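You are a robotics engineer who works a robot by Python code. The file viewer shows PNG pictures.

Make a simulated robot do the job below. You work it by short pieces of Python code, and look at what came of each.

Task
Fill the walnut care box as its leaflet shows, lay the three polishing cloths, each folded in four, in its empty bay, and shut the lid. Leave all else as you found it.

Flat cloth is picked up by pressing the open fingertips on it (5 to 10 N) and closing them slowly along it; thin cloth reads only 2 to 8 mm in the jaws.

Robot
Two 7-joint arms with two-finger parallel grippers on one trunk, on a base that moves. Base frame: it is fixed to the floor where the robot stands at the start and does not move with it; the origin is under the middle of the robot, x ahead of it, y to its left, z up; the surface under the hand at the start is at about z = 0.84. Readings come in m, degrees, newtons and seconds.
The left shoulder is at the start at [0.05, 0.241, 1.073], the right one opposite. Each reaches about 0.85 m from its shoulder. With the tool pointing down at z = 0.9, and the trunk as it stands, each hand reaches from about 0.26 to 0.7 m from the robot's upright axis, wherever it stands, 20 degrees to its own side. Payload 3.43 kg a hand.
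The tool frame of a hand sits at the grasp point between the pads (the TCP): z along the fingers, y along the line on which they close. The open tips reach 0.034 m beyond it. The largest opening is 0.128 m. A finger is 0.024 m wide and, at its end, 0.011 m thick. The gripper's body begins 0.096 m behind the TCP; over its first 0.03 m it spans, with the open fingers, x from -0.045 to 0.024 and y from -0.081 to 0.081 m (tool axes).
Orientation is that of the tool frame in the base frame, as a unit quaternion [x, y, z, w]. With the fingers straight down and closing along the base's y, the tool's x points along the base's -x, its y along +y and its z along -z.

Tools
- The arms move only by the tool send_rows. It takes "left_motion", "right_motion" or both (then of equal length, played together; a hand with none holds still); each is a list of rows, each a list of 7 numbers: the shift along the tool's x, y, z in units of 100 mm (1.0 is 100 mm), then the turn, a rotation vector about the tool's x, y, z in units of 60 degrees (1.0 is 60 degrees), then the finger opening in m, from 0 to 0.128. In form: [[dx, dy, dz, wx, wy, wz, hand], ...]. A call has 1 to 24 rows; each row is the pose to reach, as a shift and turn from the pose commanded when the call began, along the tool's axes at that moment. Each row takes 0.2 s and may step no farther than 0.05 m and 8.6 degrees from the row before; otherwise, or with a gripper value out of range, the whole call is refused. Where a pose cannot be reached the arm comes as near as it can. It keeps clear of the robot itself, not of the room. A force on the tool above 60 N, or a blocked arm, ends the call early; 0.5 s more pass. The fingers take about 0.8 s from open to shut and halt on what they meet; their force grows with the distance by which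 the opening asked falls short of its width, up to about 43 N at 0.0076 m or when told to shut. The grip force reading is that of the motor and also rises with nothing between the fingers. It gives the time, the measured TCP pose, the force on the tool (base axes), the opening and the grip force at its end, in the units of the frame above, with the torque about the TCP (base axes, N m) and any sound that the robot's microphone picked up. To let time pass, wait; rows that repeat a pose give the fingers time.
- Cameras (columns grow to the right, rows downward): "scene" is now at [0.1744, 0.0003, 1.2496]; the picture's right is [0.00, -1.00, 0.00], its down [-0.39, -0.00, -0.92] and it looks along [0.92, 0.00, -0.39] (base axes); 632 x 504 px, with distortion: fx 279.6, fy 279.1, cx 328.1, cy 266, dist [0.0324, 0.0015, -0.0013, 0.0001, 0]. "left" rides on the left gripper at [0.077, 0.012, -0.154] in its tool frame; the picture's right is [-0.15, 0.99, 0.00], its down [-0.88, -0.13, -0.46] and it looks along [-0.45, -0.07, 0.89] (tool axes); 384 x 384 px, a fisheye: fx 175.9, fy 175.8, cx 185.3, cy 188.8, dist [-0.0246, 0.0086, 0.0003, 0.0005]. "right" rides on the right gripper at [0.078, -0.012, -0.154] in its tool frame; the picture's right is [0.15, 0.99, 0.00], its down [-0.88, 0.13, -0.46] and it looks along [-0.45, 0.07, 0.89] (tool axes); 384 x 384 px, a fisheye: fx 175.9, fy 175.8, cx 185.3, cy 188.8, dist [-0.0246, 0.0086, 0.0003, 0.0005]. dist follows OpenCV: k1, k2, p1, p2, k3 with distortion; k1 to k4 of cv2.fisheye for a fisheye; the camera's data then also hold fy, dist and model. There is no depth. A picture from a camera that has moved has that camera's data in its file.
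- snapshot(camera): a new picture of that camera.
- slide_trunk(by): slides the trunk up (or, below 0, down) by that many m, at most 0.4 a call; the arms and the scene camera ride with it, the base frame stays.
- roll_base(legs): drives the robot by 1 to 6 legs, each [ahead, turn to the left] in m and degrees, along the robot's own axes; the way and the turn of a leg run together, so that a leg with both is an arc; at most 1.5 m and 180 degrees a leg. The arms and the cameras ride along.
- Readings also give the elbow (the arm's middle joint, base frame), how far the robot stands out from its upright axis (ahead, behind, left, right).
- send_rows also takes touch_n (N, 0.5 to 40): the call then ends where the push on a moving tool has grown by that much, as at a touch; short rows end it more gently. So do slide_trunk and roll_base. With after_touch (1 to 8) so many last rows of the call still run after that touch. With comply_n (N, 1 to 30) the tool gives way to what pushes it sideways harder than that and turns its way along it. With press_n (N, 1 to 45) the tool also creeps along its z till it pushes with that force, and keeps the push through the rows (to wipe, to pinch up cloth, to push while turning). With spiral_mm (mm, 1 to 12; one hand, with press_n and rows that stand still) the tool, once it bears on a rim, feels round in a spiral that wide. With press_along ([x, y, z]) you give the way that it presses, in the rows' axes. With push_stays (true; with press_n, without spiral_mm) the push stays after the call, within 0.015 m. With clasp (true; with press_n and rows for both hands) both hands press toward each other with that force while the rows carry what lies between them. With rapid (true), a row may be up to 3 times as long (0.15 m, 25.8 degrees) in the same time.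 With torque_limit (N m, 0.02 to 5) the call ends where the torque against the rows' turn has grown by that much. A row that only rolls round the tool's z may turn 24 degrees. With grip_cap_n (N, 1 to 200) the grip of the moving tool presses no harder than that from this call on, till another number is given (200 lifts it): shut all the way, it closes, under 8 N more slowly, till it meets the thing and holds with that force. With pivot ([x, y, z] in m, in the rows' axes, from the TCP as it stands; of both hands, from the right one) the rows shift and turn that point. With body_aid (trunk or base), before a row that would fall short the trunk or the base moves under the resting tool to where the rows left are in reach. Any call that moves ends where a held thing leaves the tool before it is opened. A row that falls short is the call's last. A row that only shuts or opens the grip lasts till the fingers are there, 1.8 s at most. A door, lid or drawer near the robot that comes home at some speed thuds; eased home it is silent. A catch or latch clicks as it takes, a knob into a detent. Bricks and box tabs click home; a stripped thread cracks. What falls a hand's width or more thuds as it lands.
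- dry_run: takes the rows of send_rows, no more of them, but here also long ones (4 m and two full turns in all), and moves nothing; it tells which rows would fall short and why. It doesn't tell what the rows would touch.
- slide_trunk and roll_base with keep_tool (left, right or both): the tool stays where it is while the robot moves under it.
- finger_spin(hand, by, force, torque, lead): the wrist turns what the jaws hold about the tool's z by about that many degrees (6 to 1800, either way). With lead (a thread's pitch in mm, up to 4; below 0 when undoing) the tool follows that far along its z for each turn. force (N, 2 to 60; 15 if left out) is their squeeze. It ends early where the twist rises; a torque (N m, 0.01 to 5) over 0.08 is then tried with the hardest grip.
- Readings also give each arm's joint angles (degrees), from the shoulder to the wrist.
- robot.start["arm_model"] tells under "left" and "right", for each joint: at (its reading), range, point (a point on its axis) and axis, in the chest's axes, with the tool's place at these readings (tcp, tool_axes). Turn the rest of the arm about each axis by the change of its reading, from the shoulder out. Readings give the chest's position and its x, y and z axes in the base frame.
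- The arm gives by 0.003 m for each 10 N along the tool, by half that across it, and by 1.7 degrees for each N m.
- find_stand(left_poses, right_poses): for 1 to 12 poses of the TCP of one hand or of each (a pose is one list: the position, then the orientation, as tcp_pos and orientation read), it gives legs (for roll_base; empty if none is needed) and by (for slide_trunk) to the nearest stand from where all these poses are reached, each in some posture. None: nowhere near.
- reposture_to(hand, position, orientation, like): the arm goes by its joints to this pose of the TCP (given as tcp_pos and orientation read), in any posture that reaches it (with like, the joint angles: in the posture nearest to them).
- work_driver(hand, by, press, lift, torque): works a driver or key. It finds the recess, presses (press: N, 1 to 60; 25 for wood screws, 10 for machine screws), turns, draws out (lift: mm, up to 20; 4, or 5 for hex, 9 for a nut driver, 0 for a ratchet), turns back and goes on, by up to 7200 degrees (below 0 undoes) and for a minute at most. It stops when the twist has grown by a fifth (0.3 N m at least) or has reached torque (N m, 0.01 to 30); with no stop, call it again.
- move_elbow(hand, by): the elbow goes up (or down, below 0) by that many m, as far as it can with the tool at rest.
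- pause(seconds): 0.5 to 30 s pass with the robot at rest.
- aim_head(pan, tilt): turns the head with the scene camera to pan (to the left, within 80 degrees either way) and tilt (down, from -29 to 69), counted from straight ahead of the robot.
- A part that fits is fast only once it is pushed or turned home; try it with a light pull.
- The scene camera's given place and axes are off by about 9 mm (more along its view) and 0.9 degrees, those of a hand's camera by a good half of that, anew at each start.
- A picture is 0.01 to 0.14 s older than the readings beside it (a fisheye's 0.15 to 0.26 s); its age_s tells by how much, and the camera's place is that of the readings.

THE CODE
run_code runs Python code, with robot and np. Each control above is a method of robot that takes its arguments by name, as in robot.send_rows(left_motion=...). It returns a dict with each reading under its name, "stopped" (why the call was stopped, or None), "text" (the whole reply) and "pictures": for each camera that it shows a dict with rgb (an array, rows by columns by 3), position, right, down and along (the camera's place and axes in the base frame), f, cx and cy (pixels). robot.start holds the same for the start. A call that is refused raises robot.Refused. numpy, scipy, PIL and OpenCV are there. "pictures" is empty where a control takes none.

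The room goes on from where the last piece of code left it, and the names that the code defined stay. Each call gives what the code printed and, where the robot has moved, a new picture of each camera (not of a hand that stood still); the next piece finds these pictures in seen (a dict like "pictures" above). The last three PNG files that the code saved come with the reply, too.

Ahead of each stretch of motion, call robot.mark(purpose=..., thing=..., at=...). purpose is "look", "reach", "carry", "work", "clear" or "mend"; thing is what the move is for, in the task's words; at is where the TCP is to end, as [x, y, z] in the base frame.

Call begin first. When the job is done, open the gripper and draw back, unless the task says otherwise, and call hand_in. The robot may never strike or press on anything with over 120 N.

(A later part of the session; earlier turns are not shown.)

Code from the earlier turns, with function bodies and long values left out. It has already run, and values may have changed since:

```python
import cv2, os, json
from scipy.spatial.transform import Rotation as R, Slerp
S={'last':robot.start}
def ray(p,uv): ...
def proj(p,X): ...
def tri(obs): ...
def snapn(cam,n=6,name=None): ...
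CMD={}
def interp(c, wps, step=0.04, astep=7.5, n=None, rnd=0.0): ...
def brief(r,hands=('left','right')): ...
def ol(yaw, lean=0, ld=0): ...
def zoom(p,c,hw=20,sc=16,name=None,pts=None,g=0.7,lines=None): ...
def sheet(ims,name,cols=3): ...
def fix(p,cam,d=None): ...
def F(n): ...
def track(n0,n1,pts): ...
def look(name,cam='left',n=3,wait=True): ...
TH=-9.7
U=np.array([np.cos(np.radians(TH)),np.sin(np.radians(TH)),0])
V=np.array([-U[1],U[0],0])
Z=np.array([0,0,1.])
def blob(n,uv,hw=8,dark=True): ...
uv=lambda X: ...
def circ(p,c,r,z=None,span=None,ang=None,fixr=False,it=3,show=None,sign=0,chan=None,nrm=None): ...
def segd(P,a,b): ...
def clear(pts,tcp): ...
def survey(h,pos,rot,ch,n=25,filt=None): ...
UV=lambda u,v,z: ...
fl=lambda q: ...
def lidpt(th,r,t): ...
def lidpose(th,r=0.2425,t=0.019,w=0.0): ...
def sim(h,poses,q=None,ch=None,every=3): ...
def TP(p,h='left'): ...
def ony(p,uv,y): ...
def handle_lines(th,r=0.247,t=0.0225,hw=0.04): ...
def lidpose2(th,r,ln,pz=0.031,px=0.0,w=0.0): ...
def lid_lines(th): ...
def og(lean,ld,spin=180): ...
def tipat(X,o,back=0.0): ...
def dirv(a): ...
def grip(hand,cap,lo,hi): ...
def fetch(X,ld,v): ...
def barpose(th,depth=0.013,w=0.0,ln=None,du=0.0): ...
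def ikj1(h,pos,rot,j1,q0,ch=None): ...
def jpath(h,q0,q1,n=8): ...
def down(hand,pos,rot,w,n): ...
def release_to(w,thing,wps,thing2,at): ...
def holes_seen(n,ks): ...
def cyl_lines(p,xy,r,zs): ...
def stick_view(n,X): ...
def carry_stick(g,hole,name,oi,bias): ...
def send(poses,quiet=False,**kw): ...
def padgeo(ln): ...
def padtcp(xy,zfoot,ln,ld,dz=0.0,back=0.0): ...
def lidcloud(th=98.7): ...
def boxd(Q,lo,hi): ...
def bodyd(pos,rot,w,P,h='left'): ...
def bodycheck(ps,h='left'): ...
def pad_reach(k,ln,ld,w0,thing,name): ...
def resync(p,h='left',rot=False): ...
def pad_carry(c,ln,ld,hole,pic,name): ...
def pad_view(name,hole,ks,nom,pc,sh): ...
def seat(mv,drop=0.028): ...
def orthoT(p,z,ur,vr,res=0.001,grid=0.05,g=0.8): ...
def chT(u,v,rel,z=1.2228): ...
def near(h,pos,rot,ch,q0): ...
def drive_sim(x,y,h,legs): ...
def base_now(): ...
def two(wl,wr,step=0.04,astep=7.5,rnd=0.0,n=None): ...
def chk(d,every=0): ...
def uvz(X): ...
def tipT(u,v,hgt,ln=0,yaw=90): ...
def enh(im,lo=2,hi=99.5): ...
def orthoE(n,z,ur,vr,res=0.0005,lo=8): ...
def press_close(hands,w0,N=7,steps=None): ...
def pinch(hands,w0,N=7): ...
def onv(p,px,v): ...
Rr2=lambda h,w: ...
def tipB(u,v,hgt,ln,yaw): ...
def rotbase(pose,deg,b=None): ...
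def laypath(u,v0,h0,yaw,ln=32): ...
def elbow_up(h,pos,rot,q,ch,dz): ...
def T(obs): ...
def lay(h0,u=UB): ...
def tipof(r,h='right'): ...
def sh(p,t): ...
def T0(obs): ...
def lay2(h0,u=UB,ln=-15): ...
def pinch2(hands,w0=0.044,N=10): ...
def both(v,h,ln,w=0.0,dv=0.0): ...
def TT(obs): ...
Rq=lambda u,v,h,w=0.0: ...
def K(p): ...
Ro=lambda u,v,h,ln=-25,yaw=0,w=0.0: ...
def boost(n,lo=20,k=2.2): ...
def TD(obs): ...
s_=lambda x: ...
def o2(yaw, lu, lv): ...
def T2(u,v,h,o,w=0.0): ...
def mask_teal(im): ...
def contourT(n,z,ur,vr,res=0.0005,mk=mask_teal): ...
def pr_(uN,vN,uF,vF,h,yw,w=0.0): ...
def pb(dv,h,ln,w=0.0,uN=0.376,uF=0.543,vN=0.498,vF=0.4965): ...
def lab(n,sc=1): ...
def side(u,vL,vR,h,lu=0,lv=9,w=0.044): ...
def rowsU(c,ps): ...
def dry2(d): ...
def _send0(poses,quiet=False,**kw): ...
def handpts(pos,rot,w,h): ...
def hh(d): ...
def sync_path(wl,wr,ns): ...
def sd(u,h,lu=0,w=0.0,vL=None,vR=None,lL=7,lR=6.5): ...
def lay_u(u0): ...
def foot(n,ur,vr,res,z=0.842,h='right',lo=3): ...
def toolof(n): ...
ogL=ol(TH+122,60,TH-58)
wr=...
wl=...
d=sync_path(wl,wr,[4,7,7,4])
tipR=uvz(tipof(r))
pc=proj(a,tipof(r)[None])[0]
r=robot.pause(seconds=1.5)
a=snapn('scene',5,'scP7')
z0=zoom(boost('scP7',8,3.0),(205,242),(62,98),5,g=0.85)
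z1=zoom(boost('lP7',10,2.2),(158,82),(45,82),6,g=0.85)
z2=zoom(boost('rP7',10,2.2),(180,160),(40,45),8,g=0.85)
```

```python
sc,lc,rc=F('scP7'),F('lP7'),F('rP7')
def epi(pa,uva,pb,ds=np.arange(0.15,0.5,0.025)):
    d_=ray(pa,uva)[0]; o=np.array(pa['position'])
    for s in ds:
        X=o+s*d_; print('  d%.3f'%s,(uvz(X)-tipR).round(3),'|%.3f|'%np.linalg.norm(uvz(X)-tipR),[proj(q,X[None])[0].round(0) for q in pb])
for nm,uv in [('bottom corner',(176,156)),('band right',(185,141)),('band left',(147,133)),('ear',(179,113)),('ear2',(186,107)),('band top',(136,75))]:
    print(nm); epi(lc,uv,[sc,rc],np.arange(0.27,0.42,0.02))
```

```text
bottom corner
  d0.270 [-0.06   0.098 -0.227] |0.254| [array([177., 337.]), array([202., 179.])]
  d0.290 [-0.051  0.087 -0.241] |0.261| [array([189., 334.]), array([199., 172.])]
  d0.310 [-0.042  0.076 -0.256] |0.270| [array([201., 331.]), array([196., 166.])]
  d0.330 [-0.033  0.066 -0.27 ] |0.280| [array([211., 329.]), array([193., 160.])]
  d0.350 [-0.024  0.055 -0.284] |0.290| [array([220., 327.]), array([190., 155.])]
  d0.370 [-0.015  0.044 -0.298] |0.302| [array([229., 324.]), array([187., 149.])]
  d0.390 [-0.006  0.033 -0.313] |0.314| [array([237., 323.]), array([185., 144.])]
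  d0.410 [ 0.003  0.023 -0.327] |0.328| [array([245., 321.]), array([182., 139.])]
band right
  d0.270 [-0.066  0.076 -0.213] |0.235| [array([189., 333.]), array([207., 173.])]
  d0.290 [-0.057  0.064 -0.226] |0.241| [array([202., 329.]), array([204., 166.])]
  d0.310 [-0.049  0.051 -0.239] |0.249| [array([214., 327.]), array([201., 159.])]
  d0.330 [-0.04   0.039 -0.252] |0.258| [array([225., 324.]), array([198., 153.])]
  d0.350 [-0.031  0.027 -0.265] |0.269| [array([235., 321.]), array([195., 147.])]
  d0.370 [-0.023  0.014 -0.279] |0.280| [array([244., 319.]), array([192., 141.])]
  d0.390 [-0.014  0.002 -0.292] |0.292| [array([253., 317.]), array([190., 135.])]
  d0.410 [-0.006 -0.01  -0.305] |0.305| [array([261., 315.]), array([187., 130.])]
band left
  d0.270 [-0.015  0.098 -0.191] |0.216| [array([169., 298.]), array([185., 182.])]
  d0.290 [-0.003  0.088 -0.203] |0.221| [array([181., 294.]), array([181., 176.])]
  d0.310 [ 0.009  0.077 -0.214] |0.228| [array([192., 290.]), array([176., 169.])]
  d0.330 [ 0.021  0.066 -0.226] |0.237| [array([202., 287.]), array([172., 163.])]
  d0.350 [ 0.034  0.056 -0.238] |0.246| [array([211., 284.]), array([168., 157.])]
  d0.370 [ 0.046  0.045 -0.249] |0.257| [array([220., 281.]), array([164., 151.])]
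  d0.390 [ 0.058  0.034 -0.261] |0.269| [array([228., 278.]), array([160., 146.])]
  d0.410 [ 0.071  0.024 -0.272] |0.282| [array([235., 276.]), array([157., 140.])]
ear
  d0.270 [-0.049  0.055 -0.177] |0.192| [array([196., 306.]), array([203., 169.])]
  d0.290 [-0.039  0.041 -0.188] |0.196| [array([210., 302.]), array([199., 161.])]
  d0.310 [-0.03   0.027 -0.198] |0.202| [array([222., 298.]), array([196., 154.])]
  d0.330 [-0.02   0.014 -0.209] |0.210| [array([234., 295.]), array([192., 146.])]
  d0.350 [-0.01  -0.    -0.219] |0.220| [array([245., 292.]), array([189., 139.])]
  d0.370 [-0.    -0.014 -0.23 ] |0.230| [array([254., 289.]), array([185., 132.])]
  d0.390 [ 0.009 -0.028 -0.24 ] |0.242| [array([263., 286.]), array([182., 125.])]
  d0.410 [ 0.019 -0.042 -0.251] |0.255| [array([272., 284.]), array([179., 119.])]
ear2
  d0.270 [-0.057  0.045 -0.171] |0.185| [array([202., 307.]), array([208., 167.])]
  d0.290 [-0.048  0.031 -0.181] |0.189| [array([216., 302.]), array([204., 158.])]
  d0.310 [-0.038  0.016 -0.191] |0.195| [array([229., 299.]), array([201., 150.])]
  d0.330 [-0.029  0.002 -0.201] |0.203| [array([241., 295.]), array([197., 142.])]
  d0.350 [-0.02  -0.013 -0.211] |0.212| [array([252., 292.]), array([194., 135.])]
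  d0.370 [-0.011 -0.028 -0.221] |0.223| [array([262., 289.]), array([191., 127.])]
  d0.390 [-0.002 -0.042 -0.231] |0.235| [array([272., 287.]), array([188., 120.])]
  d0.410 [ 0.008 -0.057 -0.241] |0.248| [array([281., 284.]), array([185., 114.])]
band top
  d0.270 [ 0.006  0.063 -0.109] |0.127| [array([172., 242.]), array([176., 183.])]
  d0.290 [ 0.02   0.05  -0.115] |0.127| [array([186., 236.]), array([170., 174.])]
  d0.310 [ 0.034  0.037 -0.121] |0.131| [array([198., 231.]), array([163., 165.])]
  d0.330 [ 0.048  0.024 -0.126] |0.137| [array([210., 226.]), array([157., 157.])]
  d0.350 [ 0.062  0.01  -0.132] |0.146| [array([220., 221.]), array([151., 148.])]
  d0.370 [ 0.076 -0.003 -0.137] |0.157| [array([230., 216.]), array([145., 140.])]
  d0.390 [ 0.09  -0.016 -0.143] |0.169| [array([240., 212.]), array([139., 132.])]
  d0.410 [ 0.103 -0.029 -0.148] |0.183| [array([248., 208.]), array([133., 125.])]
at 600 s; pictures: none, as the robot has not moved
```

```python
def rz(v,a): c,s=np.cos(np.radians(a)),np.sin(np.radians(a)); return np.array([c*v[0]-s*v[1],s*v[0]+c*v[1],v[2]])
E=tipR+rz(np.array([-0.03,0.027,-0.198]),-25); zl=uvz(ogL.apply([0,0,1])); print(E,zl)
pre=E-0.075*zl
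Lp=T2(pre[0],pre[1],pre[2]-0.841,ogL,0.03); Rp=T2(0.48,0.495,0.37,o2(65,0,0))
d=two([Lp],[Rp],step=0.012,astep=3); hh(d); chk(d)
robot.mark(purpose='reach',thing='purple polishing cloth (its neighbouring corner)',at=[float(x) for x in Lp[0]])
r=send(d,quiet=True); r=robot.pause(seconds=1.5); S['last']=r; brief(r)
a=snapn('scene',3,'scP8'); b=snapn('left',3,'lP8'); c=snapn('right',3,'rP8'); tipR=uvz(tipof(r))
z0=zoom(boost('scP8',8,3.0),(205,262),(62,88),5,g=0.85); z1=zoom(boost('lP8',10,2.2),(170,120),(65,80),6,g=0.85); z2=zoom(boost('rP8',10,2.2),(185,160),(40,45),6,g=0.85); sheet([z0,z1],'b.png',2); sheet([z2],'a.png',1)
```

```text
[0.4618 0.5307 1.0062] [ 0.4589 -0.7344 -0.5   ]
hand-hand [0.232 0.225 0.217 0.21  0.203 0.197 0.188 0.178 0.169]
left min clearance [0.725 0.661 0.457] max err 0.0 end q [ 80.  47. -88. 113. -64.  35. -40.]
body: lid 0.606 leaflet 0.411
right min clearance [0.269 0.292 0.364] max err 0.0 end q [ 129.   33.  -97.   91.  123. -104.   25.]
body: lid 0.507 leaflet 0.338
t 604.2 stopped None
left [0.509, 0.5337, 1.0596] [0.72, -0.481, 0.416, 0.278] F [0.8, 2.8, -1.1] T [-0.16, -0.37, -0.52] w 0.0293 g 0.1 q [80.7, 46.7, -89.1, 112.9, -63.5, 33.8, -41.1] elb [0.209, 0.924, 1.196]
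right [0.5567, 0.407, 1.2453] [-0.463, 0.886, -0.002, 0.002] F [-1.1, 0.0, -0.4] T [0.02, -0.03, -0.08] w 0.0019 g 26.6 q [128.9, 33.3, -96.9, 91.4, 122.8, -103.6, 25.3] elb [0.491, 0.125, 1.4]
at 605 s; pictures: scene, right, left, b.png, a.png
```

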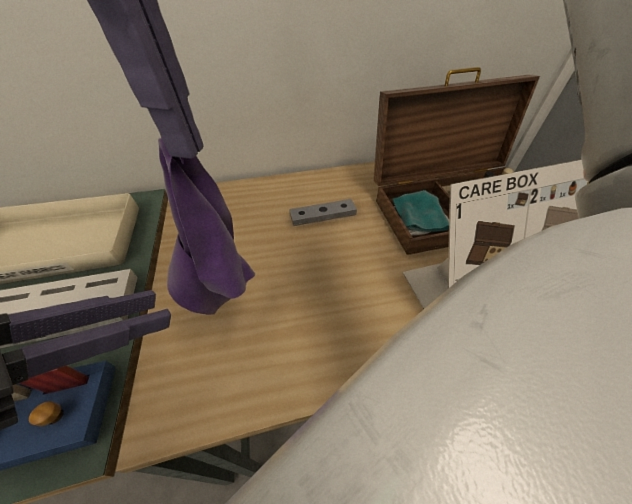

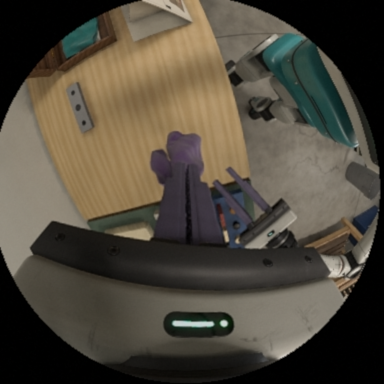

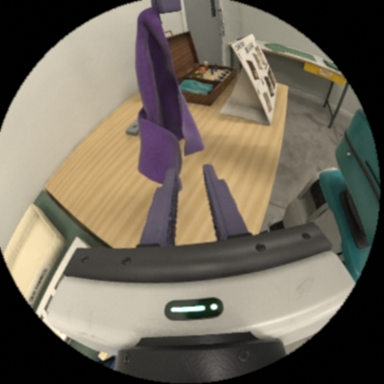

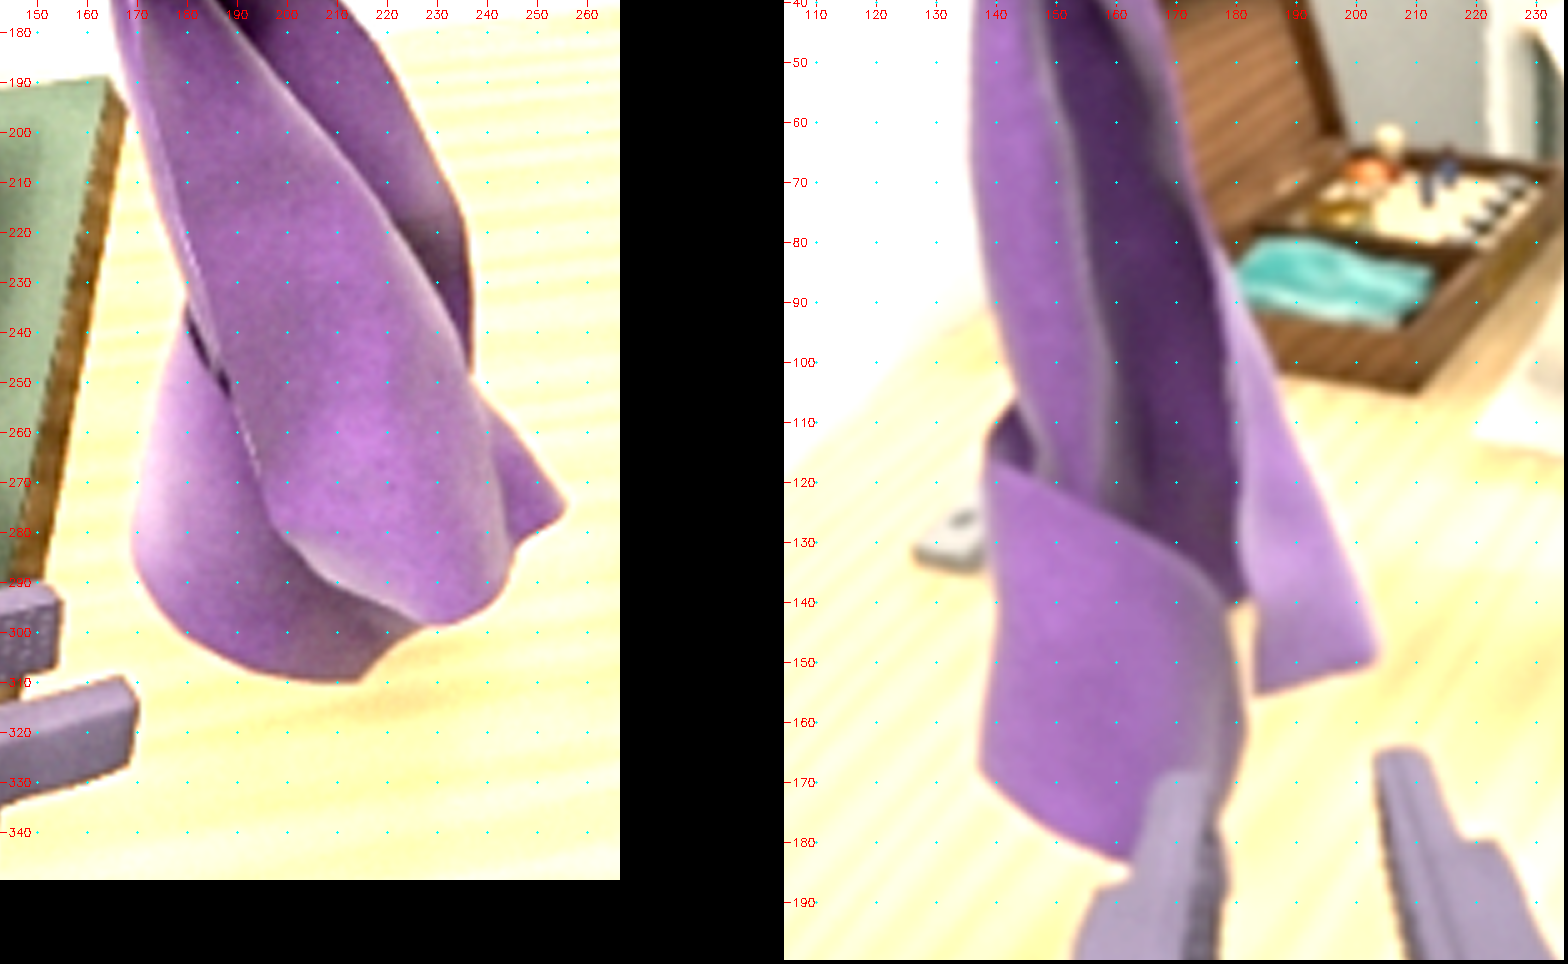

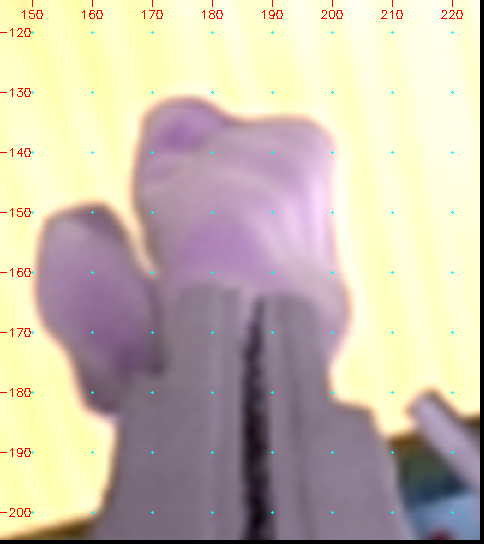

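```python
def moved(p,pos0,rot0,pos1,rot1):
    # camera p re-expressed so that the hand pose (pos0,rot0) coincides with (pos1,rot1)
    M=rot1*rot0.inv(); q=dict(p); q['position']=M.apply(np.array(p['position'])-pos0)+pos1
    for k in ('right','down','along'): q[k]=M.apply(p[k])
    return q
p7,o7=np.array([0.5539,0.4061,1.2382]),R.from_quat([-0.644,0.765,-0.001,-0.001]); r=S['last']; p8,o8=np.array(r['right_tcp_pos']),R.from_quat(r['right_orientation'])
V7={n:moved(F(n),p7,o7,p8,o8) for n in ['scP7','lP7']}
X,e=tri([(F('scP8'),(198,280)),(F('lP8'),(183,155.5))]); print(uvz(X),uvz(X)-tipR,e)
X2,e=tri([(F('scP8'),(198,280)),(F('lP8'),(183,155.5)),(V7['scP7'],(224,300)),(V7['lP7'],(179,113))]); print(uvz(X2),uvz(X2)-tipR,e)
def pmask(p):
    im=p['rgb'].astype(float); R_,G_,B_=im[...,0],im[...,1],im[...,2]
    return ((B_>G_*1.15+2)&(R_>G_*1.02)).astype(np.uint8)
cams=[F('scP8'),F('lP8'),V7['scP7'],V7['lP7']]
ims=[]
for dz in (-0.15,-0.175,-0.20,-0.225,-0.25,-0.275):
    us=np.arange(0.56,0.42,-0.0005); vs=np.arange(0.62,0.44,-0.0005); Vv,Uu=np.meshgrid(vs,us); XX=Uu.reshape(-1,1)*U+Vv.reshape(-1,1)*V+Z*(tipR[2]+dz)
    cnt=0
    for p in cams:
        m=proj(p,XX).reshape(Uu.shape+(2,)).astype(np.float32); cnt=cnt+cv2.remap(cv2.dilate(pmask(p),np.ones((2,2),np.uint8)),m[...,0],m[...,1],cv2.INTER_NEAREST)
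    im=np.dstack([np.where(cnt==4,255,cnt*25)]*3).astype(np.uint8); im=np.ascontiguousarray(im)
    c_=uvz(X); cv2.circle(im,(int((0.62-c_[1])/0.0005),int((0.56-c_[0])/0.0005)),4,(255,0,0),-1); cv2.putText(im,'%.3f'%dz,(5,20),0,0.6,(255,255,0),1)
    for u_ in (0.45,0.5,0.55):
        for v_ in (0.45,0.5,0.55,0.6): cv2.drawMarker(im,(int((0.62-v_)/0.0005),int((0.56-u_)/0.0005)),(0,200,255),cv2.MARKER_CROSS,6,1)
    ims.append(im)
sheet(ims,'a.png',3)
```

```text
[0.4654 0.5479 1.0283] [-0.015   0.0529 -0.183 ] [0.0049, 0.0049]
[0.4649 0.5419 1.0213] [-0.0155  0.047  -0.19  ] [0.0115, 0.003, 0.0118, 0.0021]
at 605 s; pictures: a.png
```

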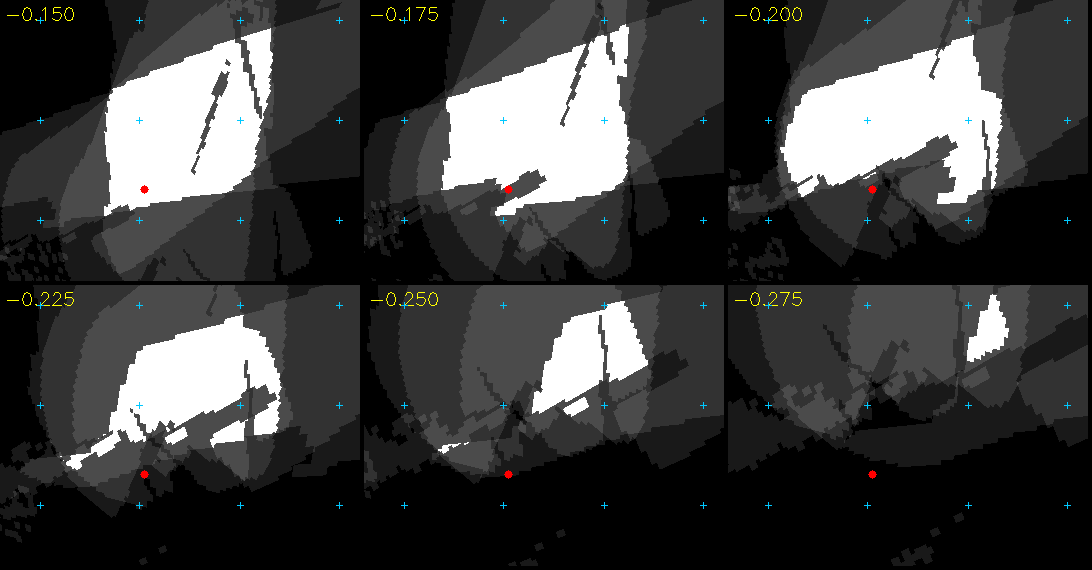

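```python
r=robot.pause(seconds=2.5); S['last']=r
a=snapn('scene',3,'scP9'); b=snapn('left',3,'lP9'); c=snapn('right',3,'rP9'); a2=snapn('scene',1,'scP9b')
print(np.abs(pmask(a).astype(int)-pmask(a2)).sum())
z0=zoom(boost('scP9',8,3.0),(210,270),(52,55),8,g=0.85); z1=zoom(boost('lP9',10,2.2),(178,145),(45,55),8,g=0.85); sheet([z0,z1],'b.png',2)
```

```text
3204
at 609 s; pictures: scene, b.png
```

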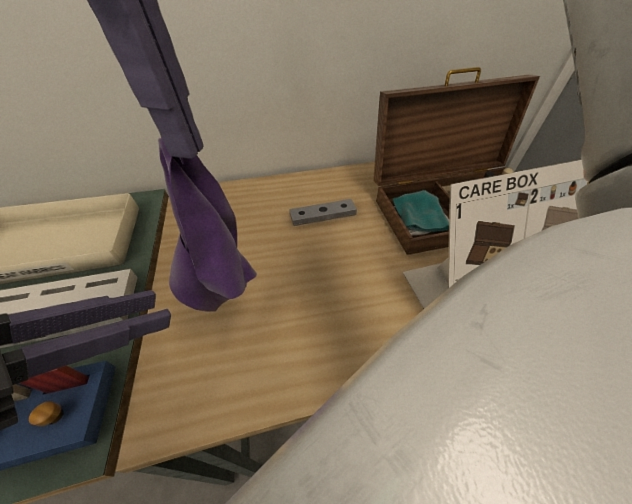

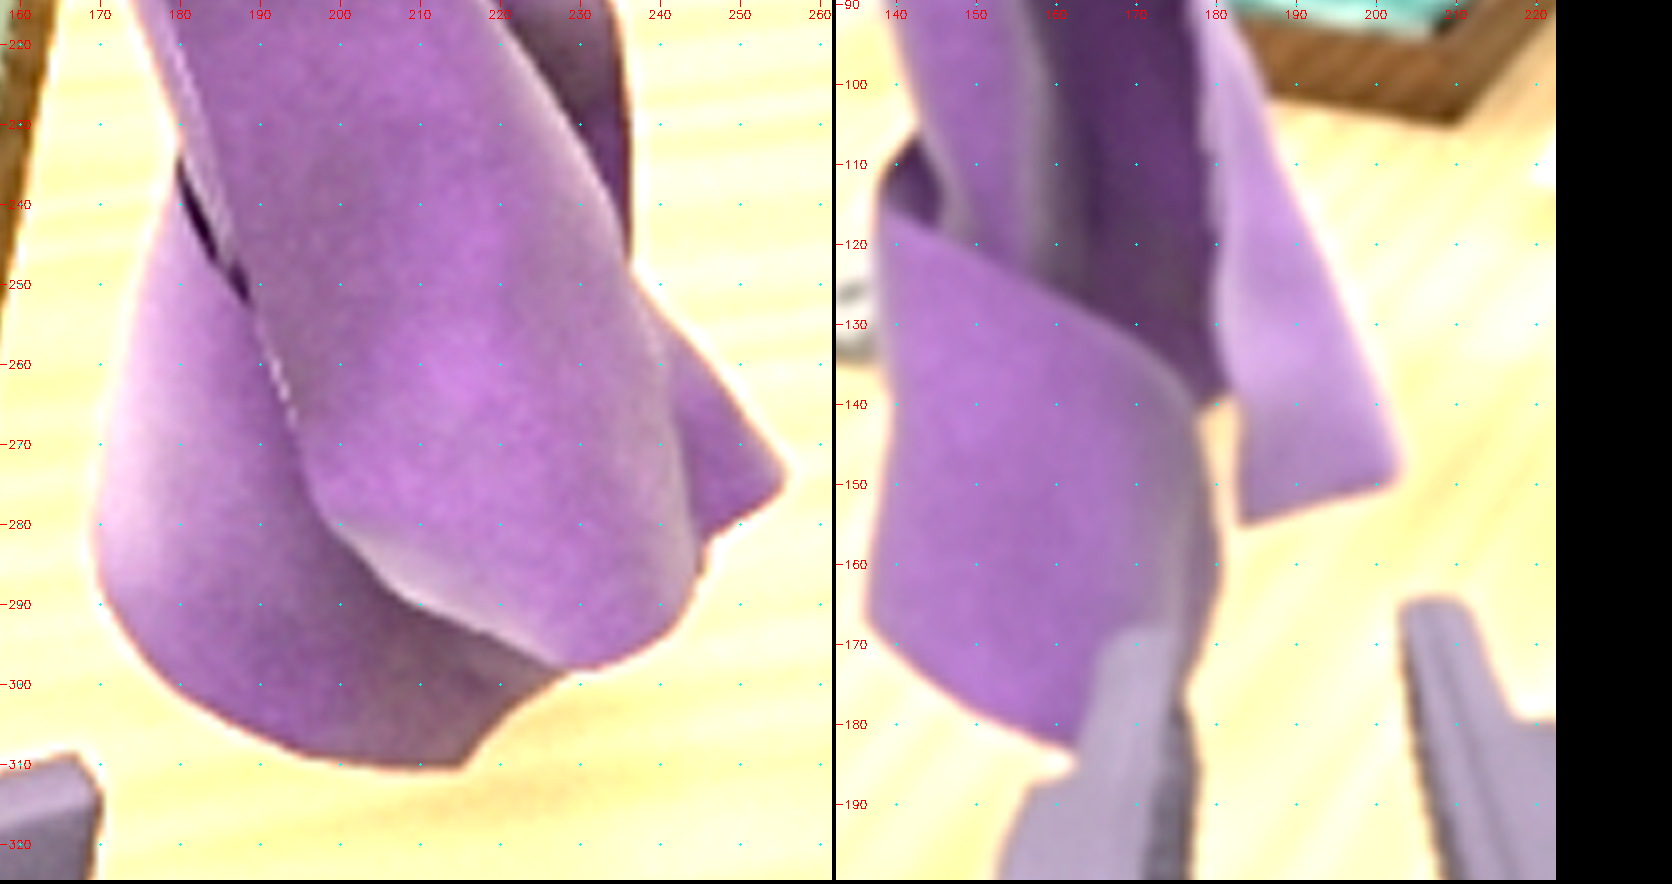

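```python
for s_,l_ in [((207,289),(183,155)),((198,280),(182.5,140)),((196,275),(182.5,138)),((228,298),(202,150)),((240,293),(203,149)),((215,310),(181,162)),((215,310),(178,192)),((195,309),(162,184)),((170,285),(136,167))]:
    print(s_,l_,end=' '); X=TD([(F('scP9'),s_),(F('lP9'),l_)]); print('     rel',(uvz(X)-tipR).round(3),'tool',CMD['left'][1].inv().apply(X-tipof(S['last'],'left')).round(3))
X2,e=tri([(F('scP9'),(207,289)),(F('lP9'),(183,155)),(V7['scP7'],(224,300)),(V7['lP7'],(179,113))]); print(uvz(X2),uvz(X2)-tipR,e)
```

```text
(207, 289) (183, 155) [0.466 0.54  1.014] [0.002, 0.002] dist from grip 0.203
     rel [-0.014  0.045 -0.197] tool [ 0.005 -0.008  0.066]
(198, 280) (182.5, 140) [0.461 0.542 1.046] [0.0032, 0.0032] dist from grip 0.173
     rel [-0.02   0.047 -0.165] tool [ 0.031 -0.004  0.047]
(196, 275) (182.5, 138) [0.461 0.542 1.052] [0.0007, 0.0007] dist from grip 0.167
     rel [-0.019  0.047 -0.159] tool [ 0.036 -0.005  0.044]
(228, 298) (202, 150) [0.448 0.513 1.006] [0.0018, 0.0018] dist from grip 0.209
     rel [-0.032  0.018 -0.205] tool [0.005 0.021 0.082]
(240, 293) (203, 149) [0.457 0.498 0.995] [0.0018, 0.0018] dist from grip 0.217
     rel [-0.024  0.003 -0.216] tool [0.004 0.022 0.102]
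(215, 310) (181, 162) [0.464 0.539 0.984] [0.0154, 0.0154] dist from grip 0.232
     rel [-0.016  0.044 -0.227] tool [-0.021 -0.005  0.081]
(215, 310) (178, 192) [0.485 0.556 0.924] [0.0013, 0.0013] dist from grip 0.293
     rel [ 0.005  0.061 -0.287] tool [-0.074 -0.032  0.108]
(195, 309) (162, 184) [0.486 0.576 0.962] [0.0127, 0.0127] dist from grip 0.263
     rel [ 0.006  0.081 -0.25 ] tool [-0.05  -0.044  0.075]
(170, 285) (136, 167) [0.5   0.594 1.02 ] [0.0153, 0.0153] dist from grip 0.217
     rel [ 0.019  0.099 -0.192] tool [-0.004 -0.065  0.039]
[0.4653 0.537  1.0139] [-0.0151  0.042  -0.1974] [0.0035, 0.004, 0.0055, 0.0017]
at 609 s; pictures: none, as the robot has not moved
```

```python
EC=UV(0.4655,0.539,1.014)
og2=ol(TH+97,60,TH-83)
def Lat(x,y,z,w,o=None,E=None):
    # place the left fingertip so that point E sits at tool coords (x,y,z) from the fingertip
    o=og2 if o is None else o; E=EC if E is None else E
    return (tipat(E-o.apply([x,y,z]),o),o,w)
print(uvz(og2.apply([0,1,0])))
Lp=Lat(-0.005,-0.010,0.032,0.024)
mid=T2(0.43,0.595,0.205,ol(TH+108,60,TH-72),0.026)
ps=interp(CMD['left'],[mid,Lp],step=0.015,astep=4,rnd=0.8); chk({'left':ps}); print([uvz(p[0]+p[1].apply([0,0,0.034])).round(3) for p in ps])
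robot.mark(purpose='reach',thing='purple polishing cloth (its neighbouring corner)',at=[float(x) for x in Lp[0]])
r=send({'left':ps},quiet=True); brief(r,['left'])
a=snapn('scene',3,'scP10'); b=snapn('left',3,'lP10')
z0=zoom(boost('scP10',8,3.0),(200,280),(52,55),8,g=0.85); z1=zoom(boost('lP10',10,2.2),(185,160),(45,55),8,g=0.85); sheet([z0,z1],'b.png',2)
```

```text
[-0.9925 -0.1219  0.    ]
left min clearance [0.725 0.646 0.436] max err 0.0 end q [ 76.  27. -81.  82. -47.  65. -73.]
body: lid 0.561 leaflet 0.398
[array([0.428, 0.588, 1.045]), array([0.429, 0.59 , 1.045]), array([0.43 , 0.593, 1.046]), array([0.432, 0.591, 1.045]), array([0.438, 0.583, 1.042]), array([0.445, 0.573, 1.038]), array([0.453, 0.563, 1.034])]
t 610.9 stopped None
left [0.5427, 0.5087, 1.0499] [-0.597, 0.628, -0.343, -0.361] F [1.4, 2.3, -2.1] T [-0.32, 0.01, -0.34] w 0.0262 g 0.0 q [75.8, 26.8, -80.1, 81.3, -47.4, 65.2, -72.6] elb [0.29, 0.859, 1.166]
  > left joints allow a turn about the tool's z of: [110.0, -290.0]
at 612 s; pictures: scene, left, b.png
```

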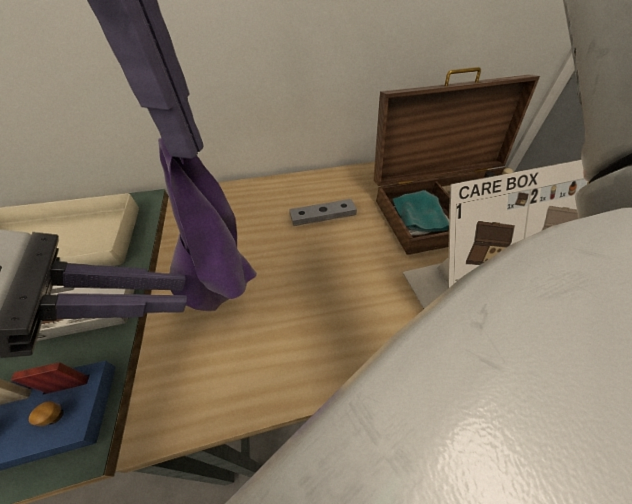

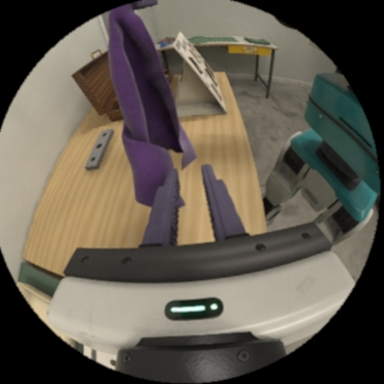

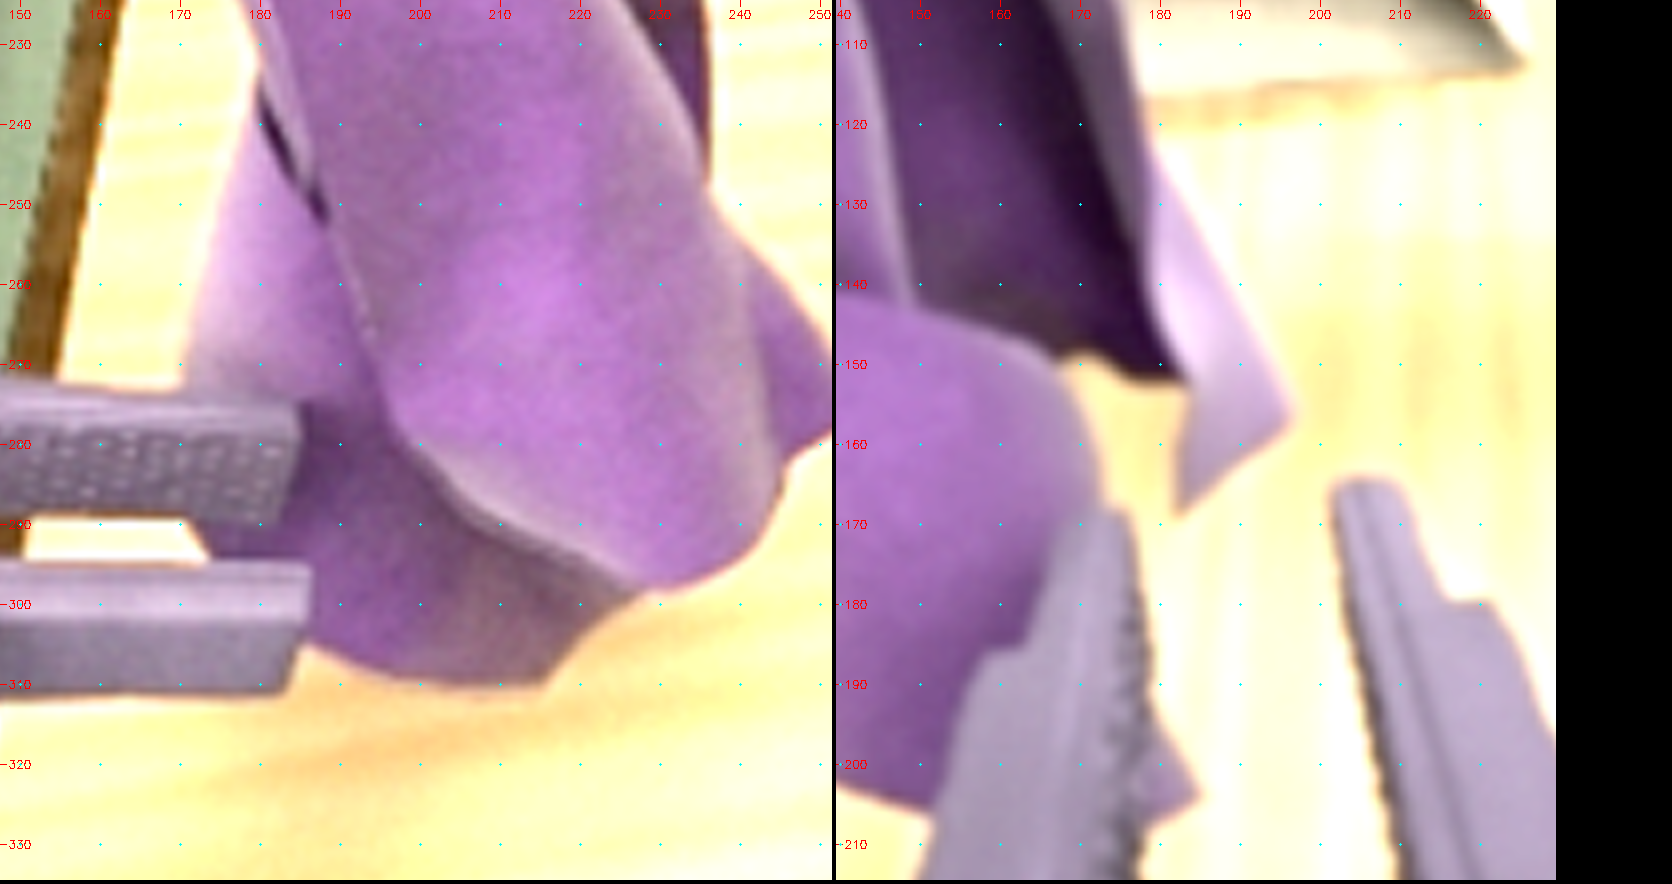

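```python
tl=tipof(S['last'],'left'); oL=R.from_quat(S['last']['left_orientation'])
X,e=tri([(F('lP10'),(182,169)),(F('lP9'),(183,155)),(F('scP10'),(207,289))]); print(uvz(X),e,oL.inv().apply(X-tl))
X9,e=tri([(F('lP10'),(183,152)),(F('scP10'),(198,280))]); print(uvz(X9),e,oL.inv().apply(X9-tl))
EC=X
Lp=Lat(-0.006,-0.0085,-0.016,0.024)
ps=interp(CMD['left'],[Lp],n=4)
robot.mark(purpose='reach',thing='purple polishing cloth (its neighbouring corner)',at=[float(x) for x in Lp[0]])
r=send({'left':ps},quiet=True); brief(r,['left'])
a=snapn('scene',3,'scP11'); b=snapn('left',3,'lP11')
z0=zoom(boost('scP11',8,3.0),(200,280),(52,55),8,g=0.85); z1=zoom(boost('lP11',10,2.2),(185,170),(45,55),8,g=0.85); sheet([z0,z1],'b.png',2)
```

```text
[0.4666 0.5399 1.0143] [0.0009, 0.0016, 0.0024] [-0.0033 -0.011   0.0312]
[0.4595 0.5408 1.046 ] [0.0025, 0.0025] [ 0.0232 -0.004   0.0137]
t 613.1 stopped None
left [0.5435, 0.4674, 1.0271] [-0.599, 0.627, -0.345, -0.36] F [0.4, 2.4, -1.6] T [-0.41, -0.03, 0.05] w 0.0262 g 0.0 q [74.9, 22.4, -83.2, 81.3, -48.9, 59.4, -71.6] elb [0.305, 0.84, 1.157]
  > left joints allow a turn about the tool's z of: [110.0, -290.0]
at 614 s; pictures: scene, left, b.png
```

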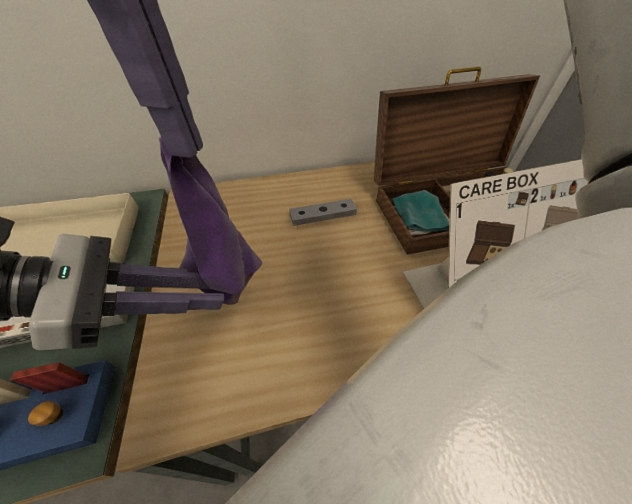

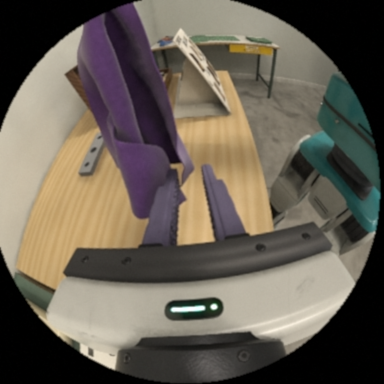

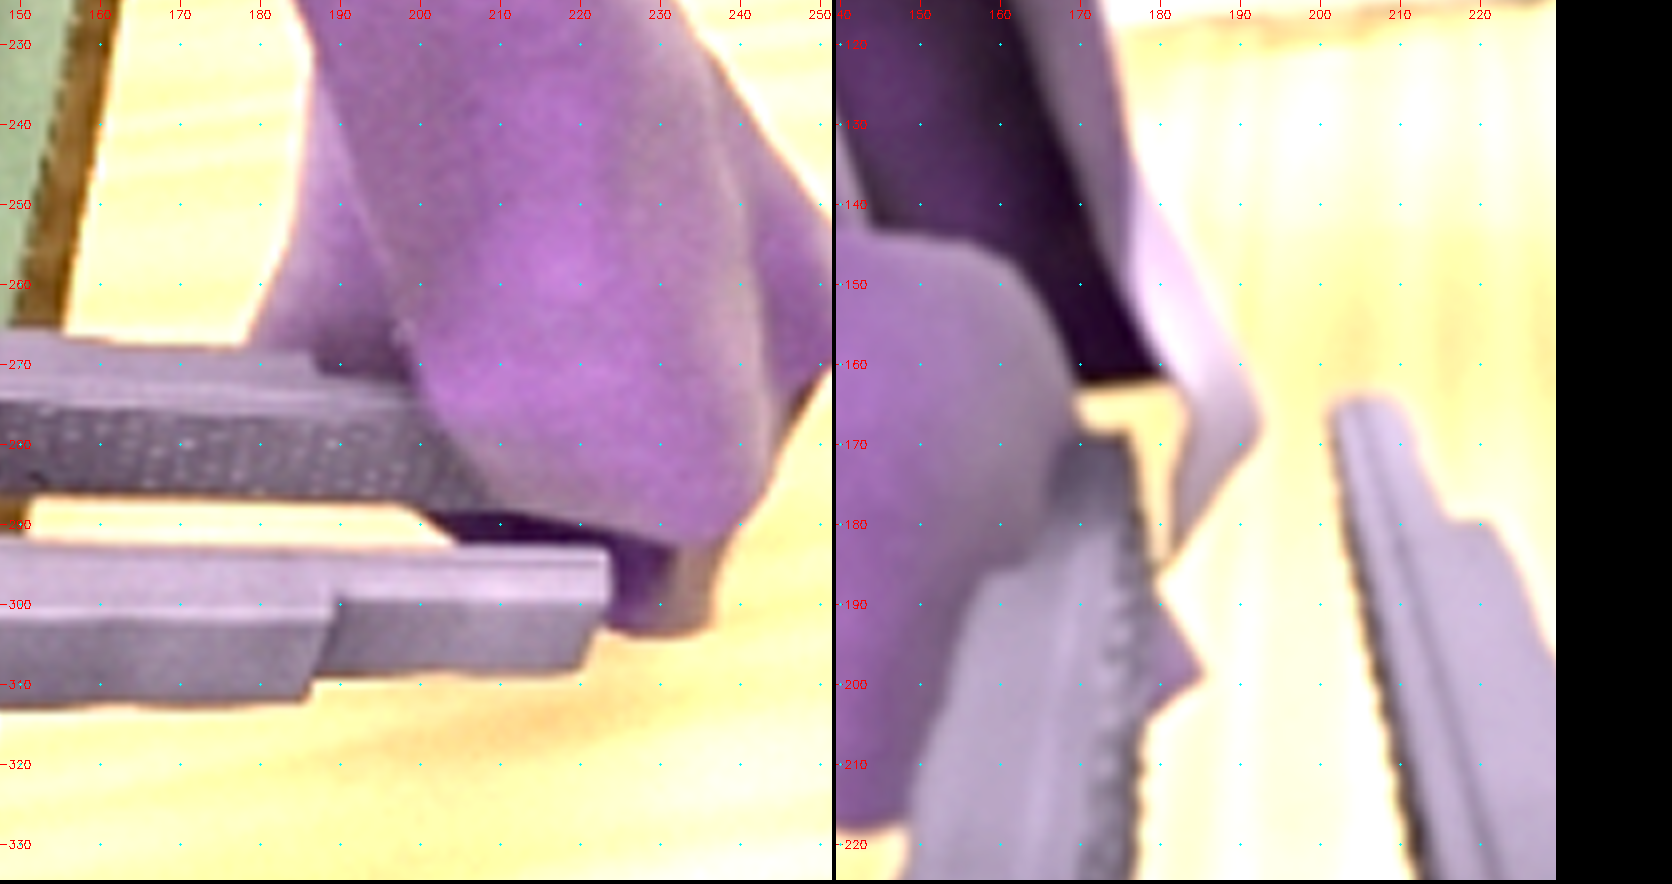

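```python
p_,o_,w_=CMD['left']
ps=[(p_+o_.apply([-0.005,0.0,0.005]),o_,0.024),(p_+o_.apply([-0.005,-0.002,0.005]),o_,0.014),(p_+o_.apply([-0.005,-0.004,0.005]),o_,0.0),(p_+o_.apply([-0.005,-0.004,0.005]),o_,0.0)]
robot.mark(purpose='reach',thing='purple polishing cloth (grip its neighbouring corner)',at=[float(x) for x in ps[-1][0]])
r=send({'left':ps},quiet=True); brief(r,['left'])
a=snapn('scene',3,'scP12'); b=snapn('left',3,'lP12')
z0=zoom(boost('scP12',8,3.0),(210,280),(52,55),8,g=0.85); z1=zoom(boost('lP12',10,2.2),(185,170),(45,55),8,g=0.85); sheet([z0,z1],'b.png',2)
```

```text
t 614.7 stopped None
left [0.5477, 0.4659, 1.0202] [-0.598, 0.627, -0.345, -0.36] F [1.3, 2.8, -1.9] T [-0.54, -0.09, -0.44] w 0.0019 g 42.4 q [74.3, 21.4, -83.3, 79.7, -49.0, 59.6, -72.6] elb [0.307, 0.836, 1.153]
  > left joints allow a turn about the tool's z of: [110.0, -290.0]
at 615 s; pictures: scene, left, b.png
```

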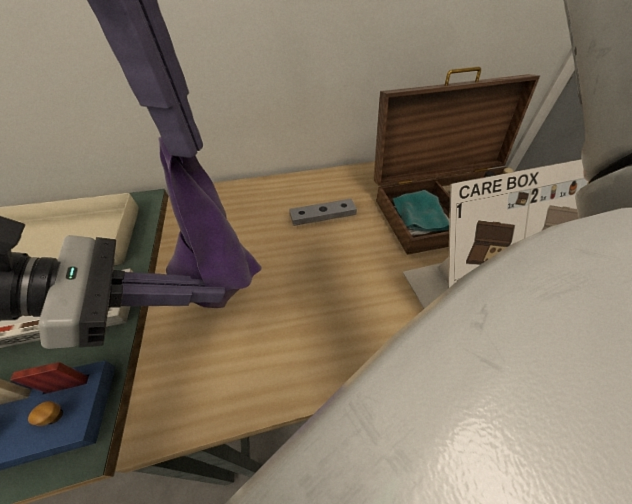

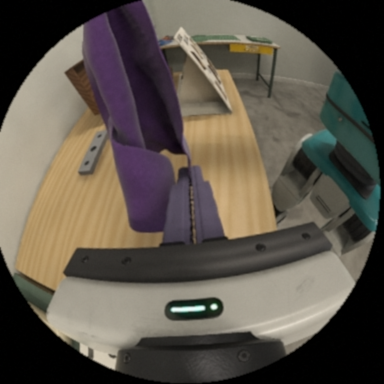

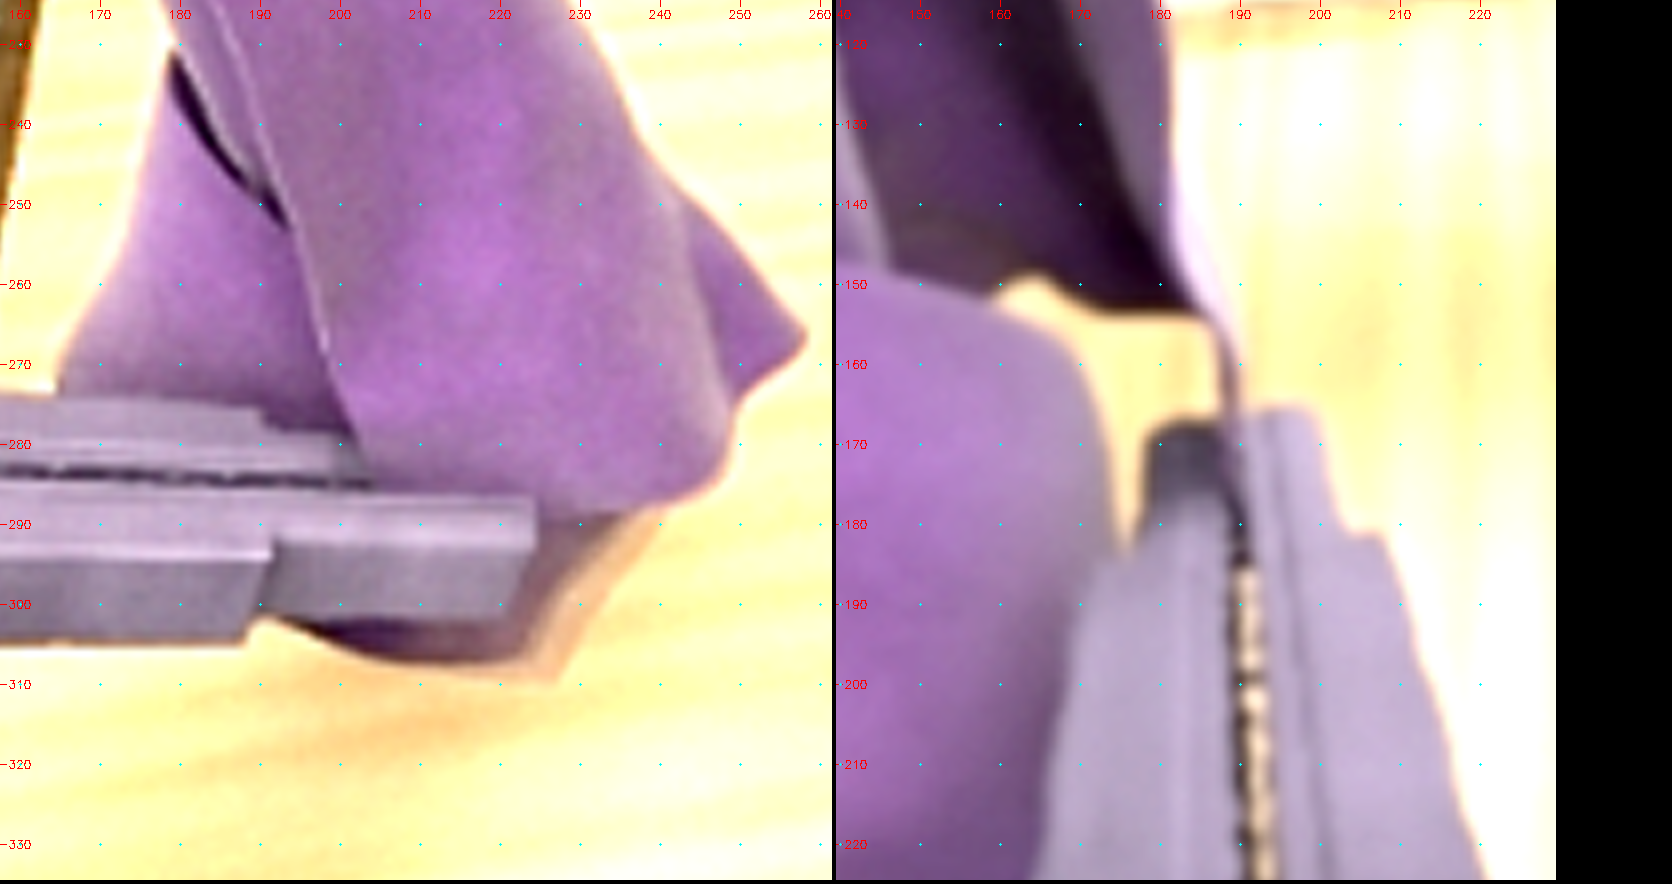

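```python
r=S['last']; tL=uvz(tipof(r,'left')); tR=uvz(tipof(r,'right')); print(tL,tR,np.linalg.norm(tL-tR))
wl=[];wr=[]
oLend=o2(90,16,15)
slL=Slerp([0,1],R.concatenate([CMD['left'][1],oLend])); slR=Slerp([0,1],R.concatenate([CMD['right'][1],o2(0,6,-4)]))
Rend=np.array([0.545,0.43,0.841+0.30]); d0=tL-tR; L0=np.linalg.norm(d0); a0=np.arctan2(-d0[2],d0[1]); N=16
for k in range(1,N+1):
    s=k/N; s=0.5*s+0.5*(3*s*s-2*s**3); pr=tR+(Rend-tR)*s; an=a0*(1-s); Ln=L0+(0.192-L0)*min(1,s*1.5)
    pl=pr+np.array([d0[0]*(1-s),Ln*np.cos(an),-Ln*np.sin(an)])
    wl.append(T2(pl[0],pl[1],pl[2]-0.841,slL(s))); wr.append(T2(pr[0],pr[1],pr[2]-0.841,slR(s)))
d={'left':wl,'right':wr}; m=hh(d); chk(d); dry2(d)
```

```text
[0.465  0.5224 1.0031] [0.4804 0.495  1.2113] 0.2105378136331337
hand-hand [0.126 0.131 0.138 0.143 0.135 0.127 0.118 0.11  0.104 0.099 0.098 0.096
 0.087 0.08  0.073 0.067]
left min clearance [0.725 0.606 0.403] max err 0.0 end q [110.   7. -91.  65. -67.  79. -62.]
body: lid 0.530 leaflet 0.366
right min clearance [0.256 0.271 0.283] max err 0.0001 end q [ 132.   50. -111.  105.  113.  -91.   81.]
body: lid 0.403 leaflet 0.253
every row is in reach
at 616 s; pictures: scene
```

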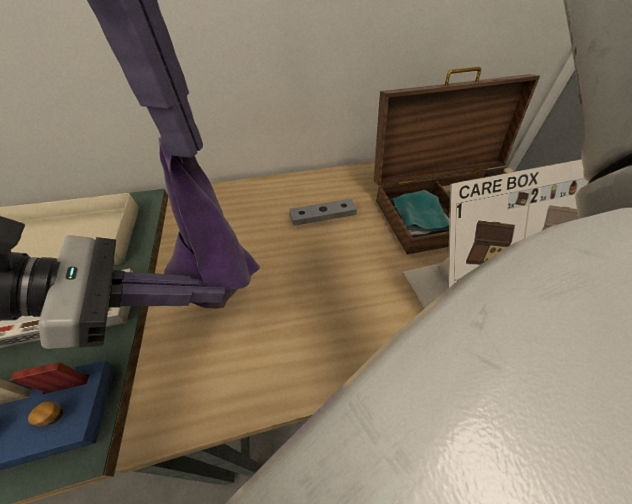

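```python
robot.mark(purpose='work',thing='purple polishing cloth (spread it between both hands)',at=[float(x) for x in wr[-1][0]])
r=send(d,quiet=True); r=robot.pause(seconds=0.5); S['last']=r; brief(r)
a=snapn('scene',2,'scP13'); b=snapn('left',2,'lP13'); c=snapn('right',2,'rP13')
z0=zoom(boost('scP13',8,2.6),(215,230),(110,90),4,g=0.85); z1=zoom(boost('lP13',10,2.0),(185,105),(60,90),4,g=0.85); z2=zoom(boost('rP13',10,2.0),(235,175),(90,60),4,g=0.85); sheet([z0,z1,z2],'b.png',2)
```

```text
t 620.5 stopped None
left [0.6342, 0.5328, 1.1718] [-0.635, 0.75, -0.188, -0.008] F [-0.2, 0.6, -0.7] T [0.02, -0.1, 0.05] w 0.0019 g 43.2 q [110.1, 7.9, -91.7, 65.4, -67.1, 78.0, -61.3] elb [0.337, 0.77, 1.338]
right [0.6059, 0.3302, 1.1752] [0.083, 0.995, 0.028, 0.057] F [-2.2, 1.3, -0.7] T [-0.16, -0.35, -0.02] w 0.0019 g 26.6 q [131.8, 50.0, -110.1, 105.4, 112.7, -91.2, 81.6] elb [0.471, 0.041, 1.369]
at 621 s; pictures: scene, right, left, b.png
```

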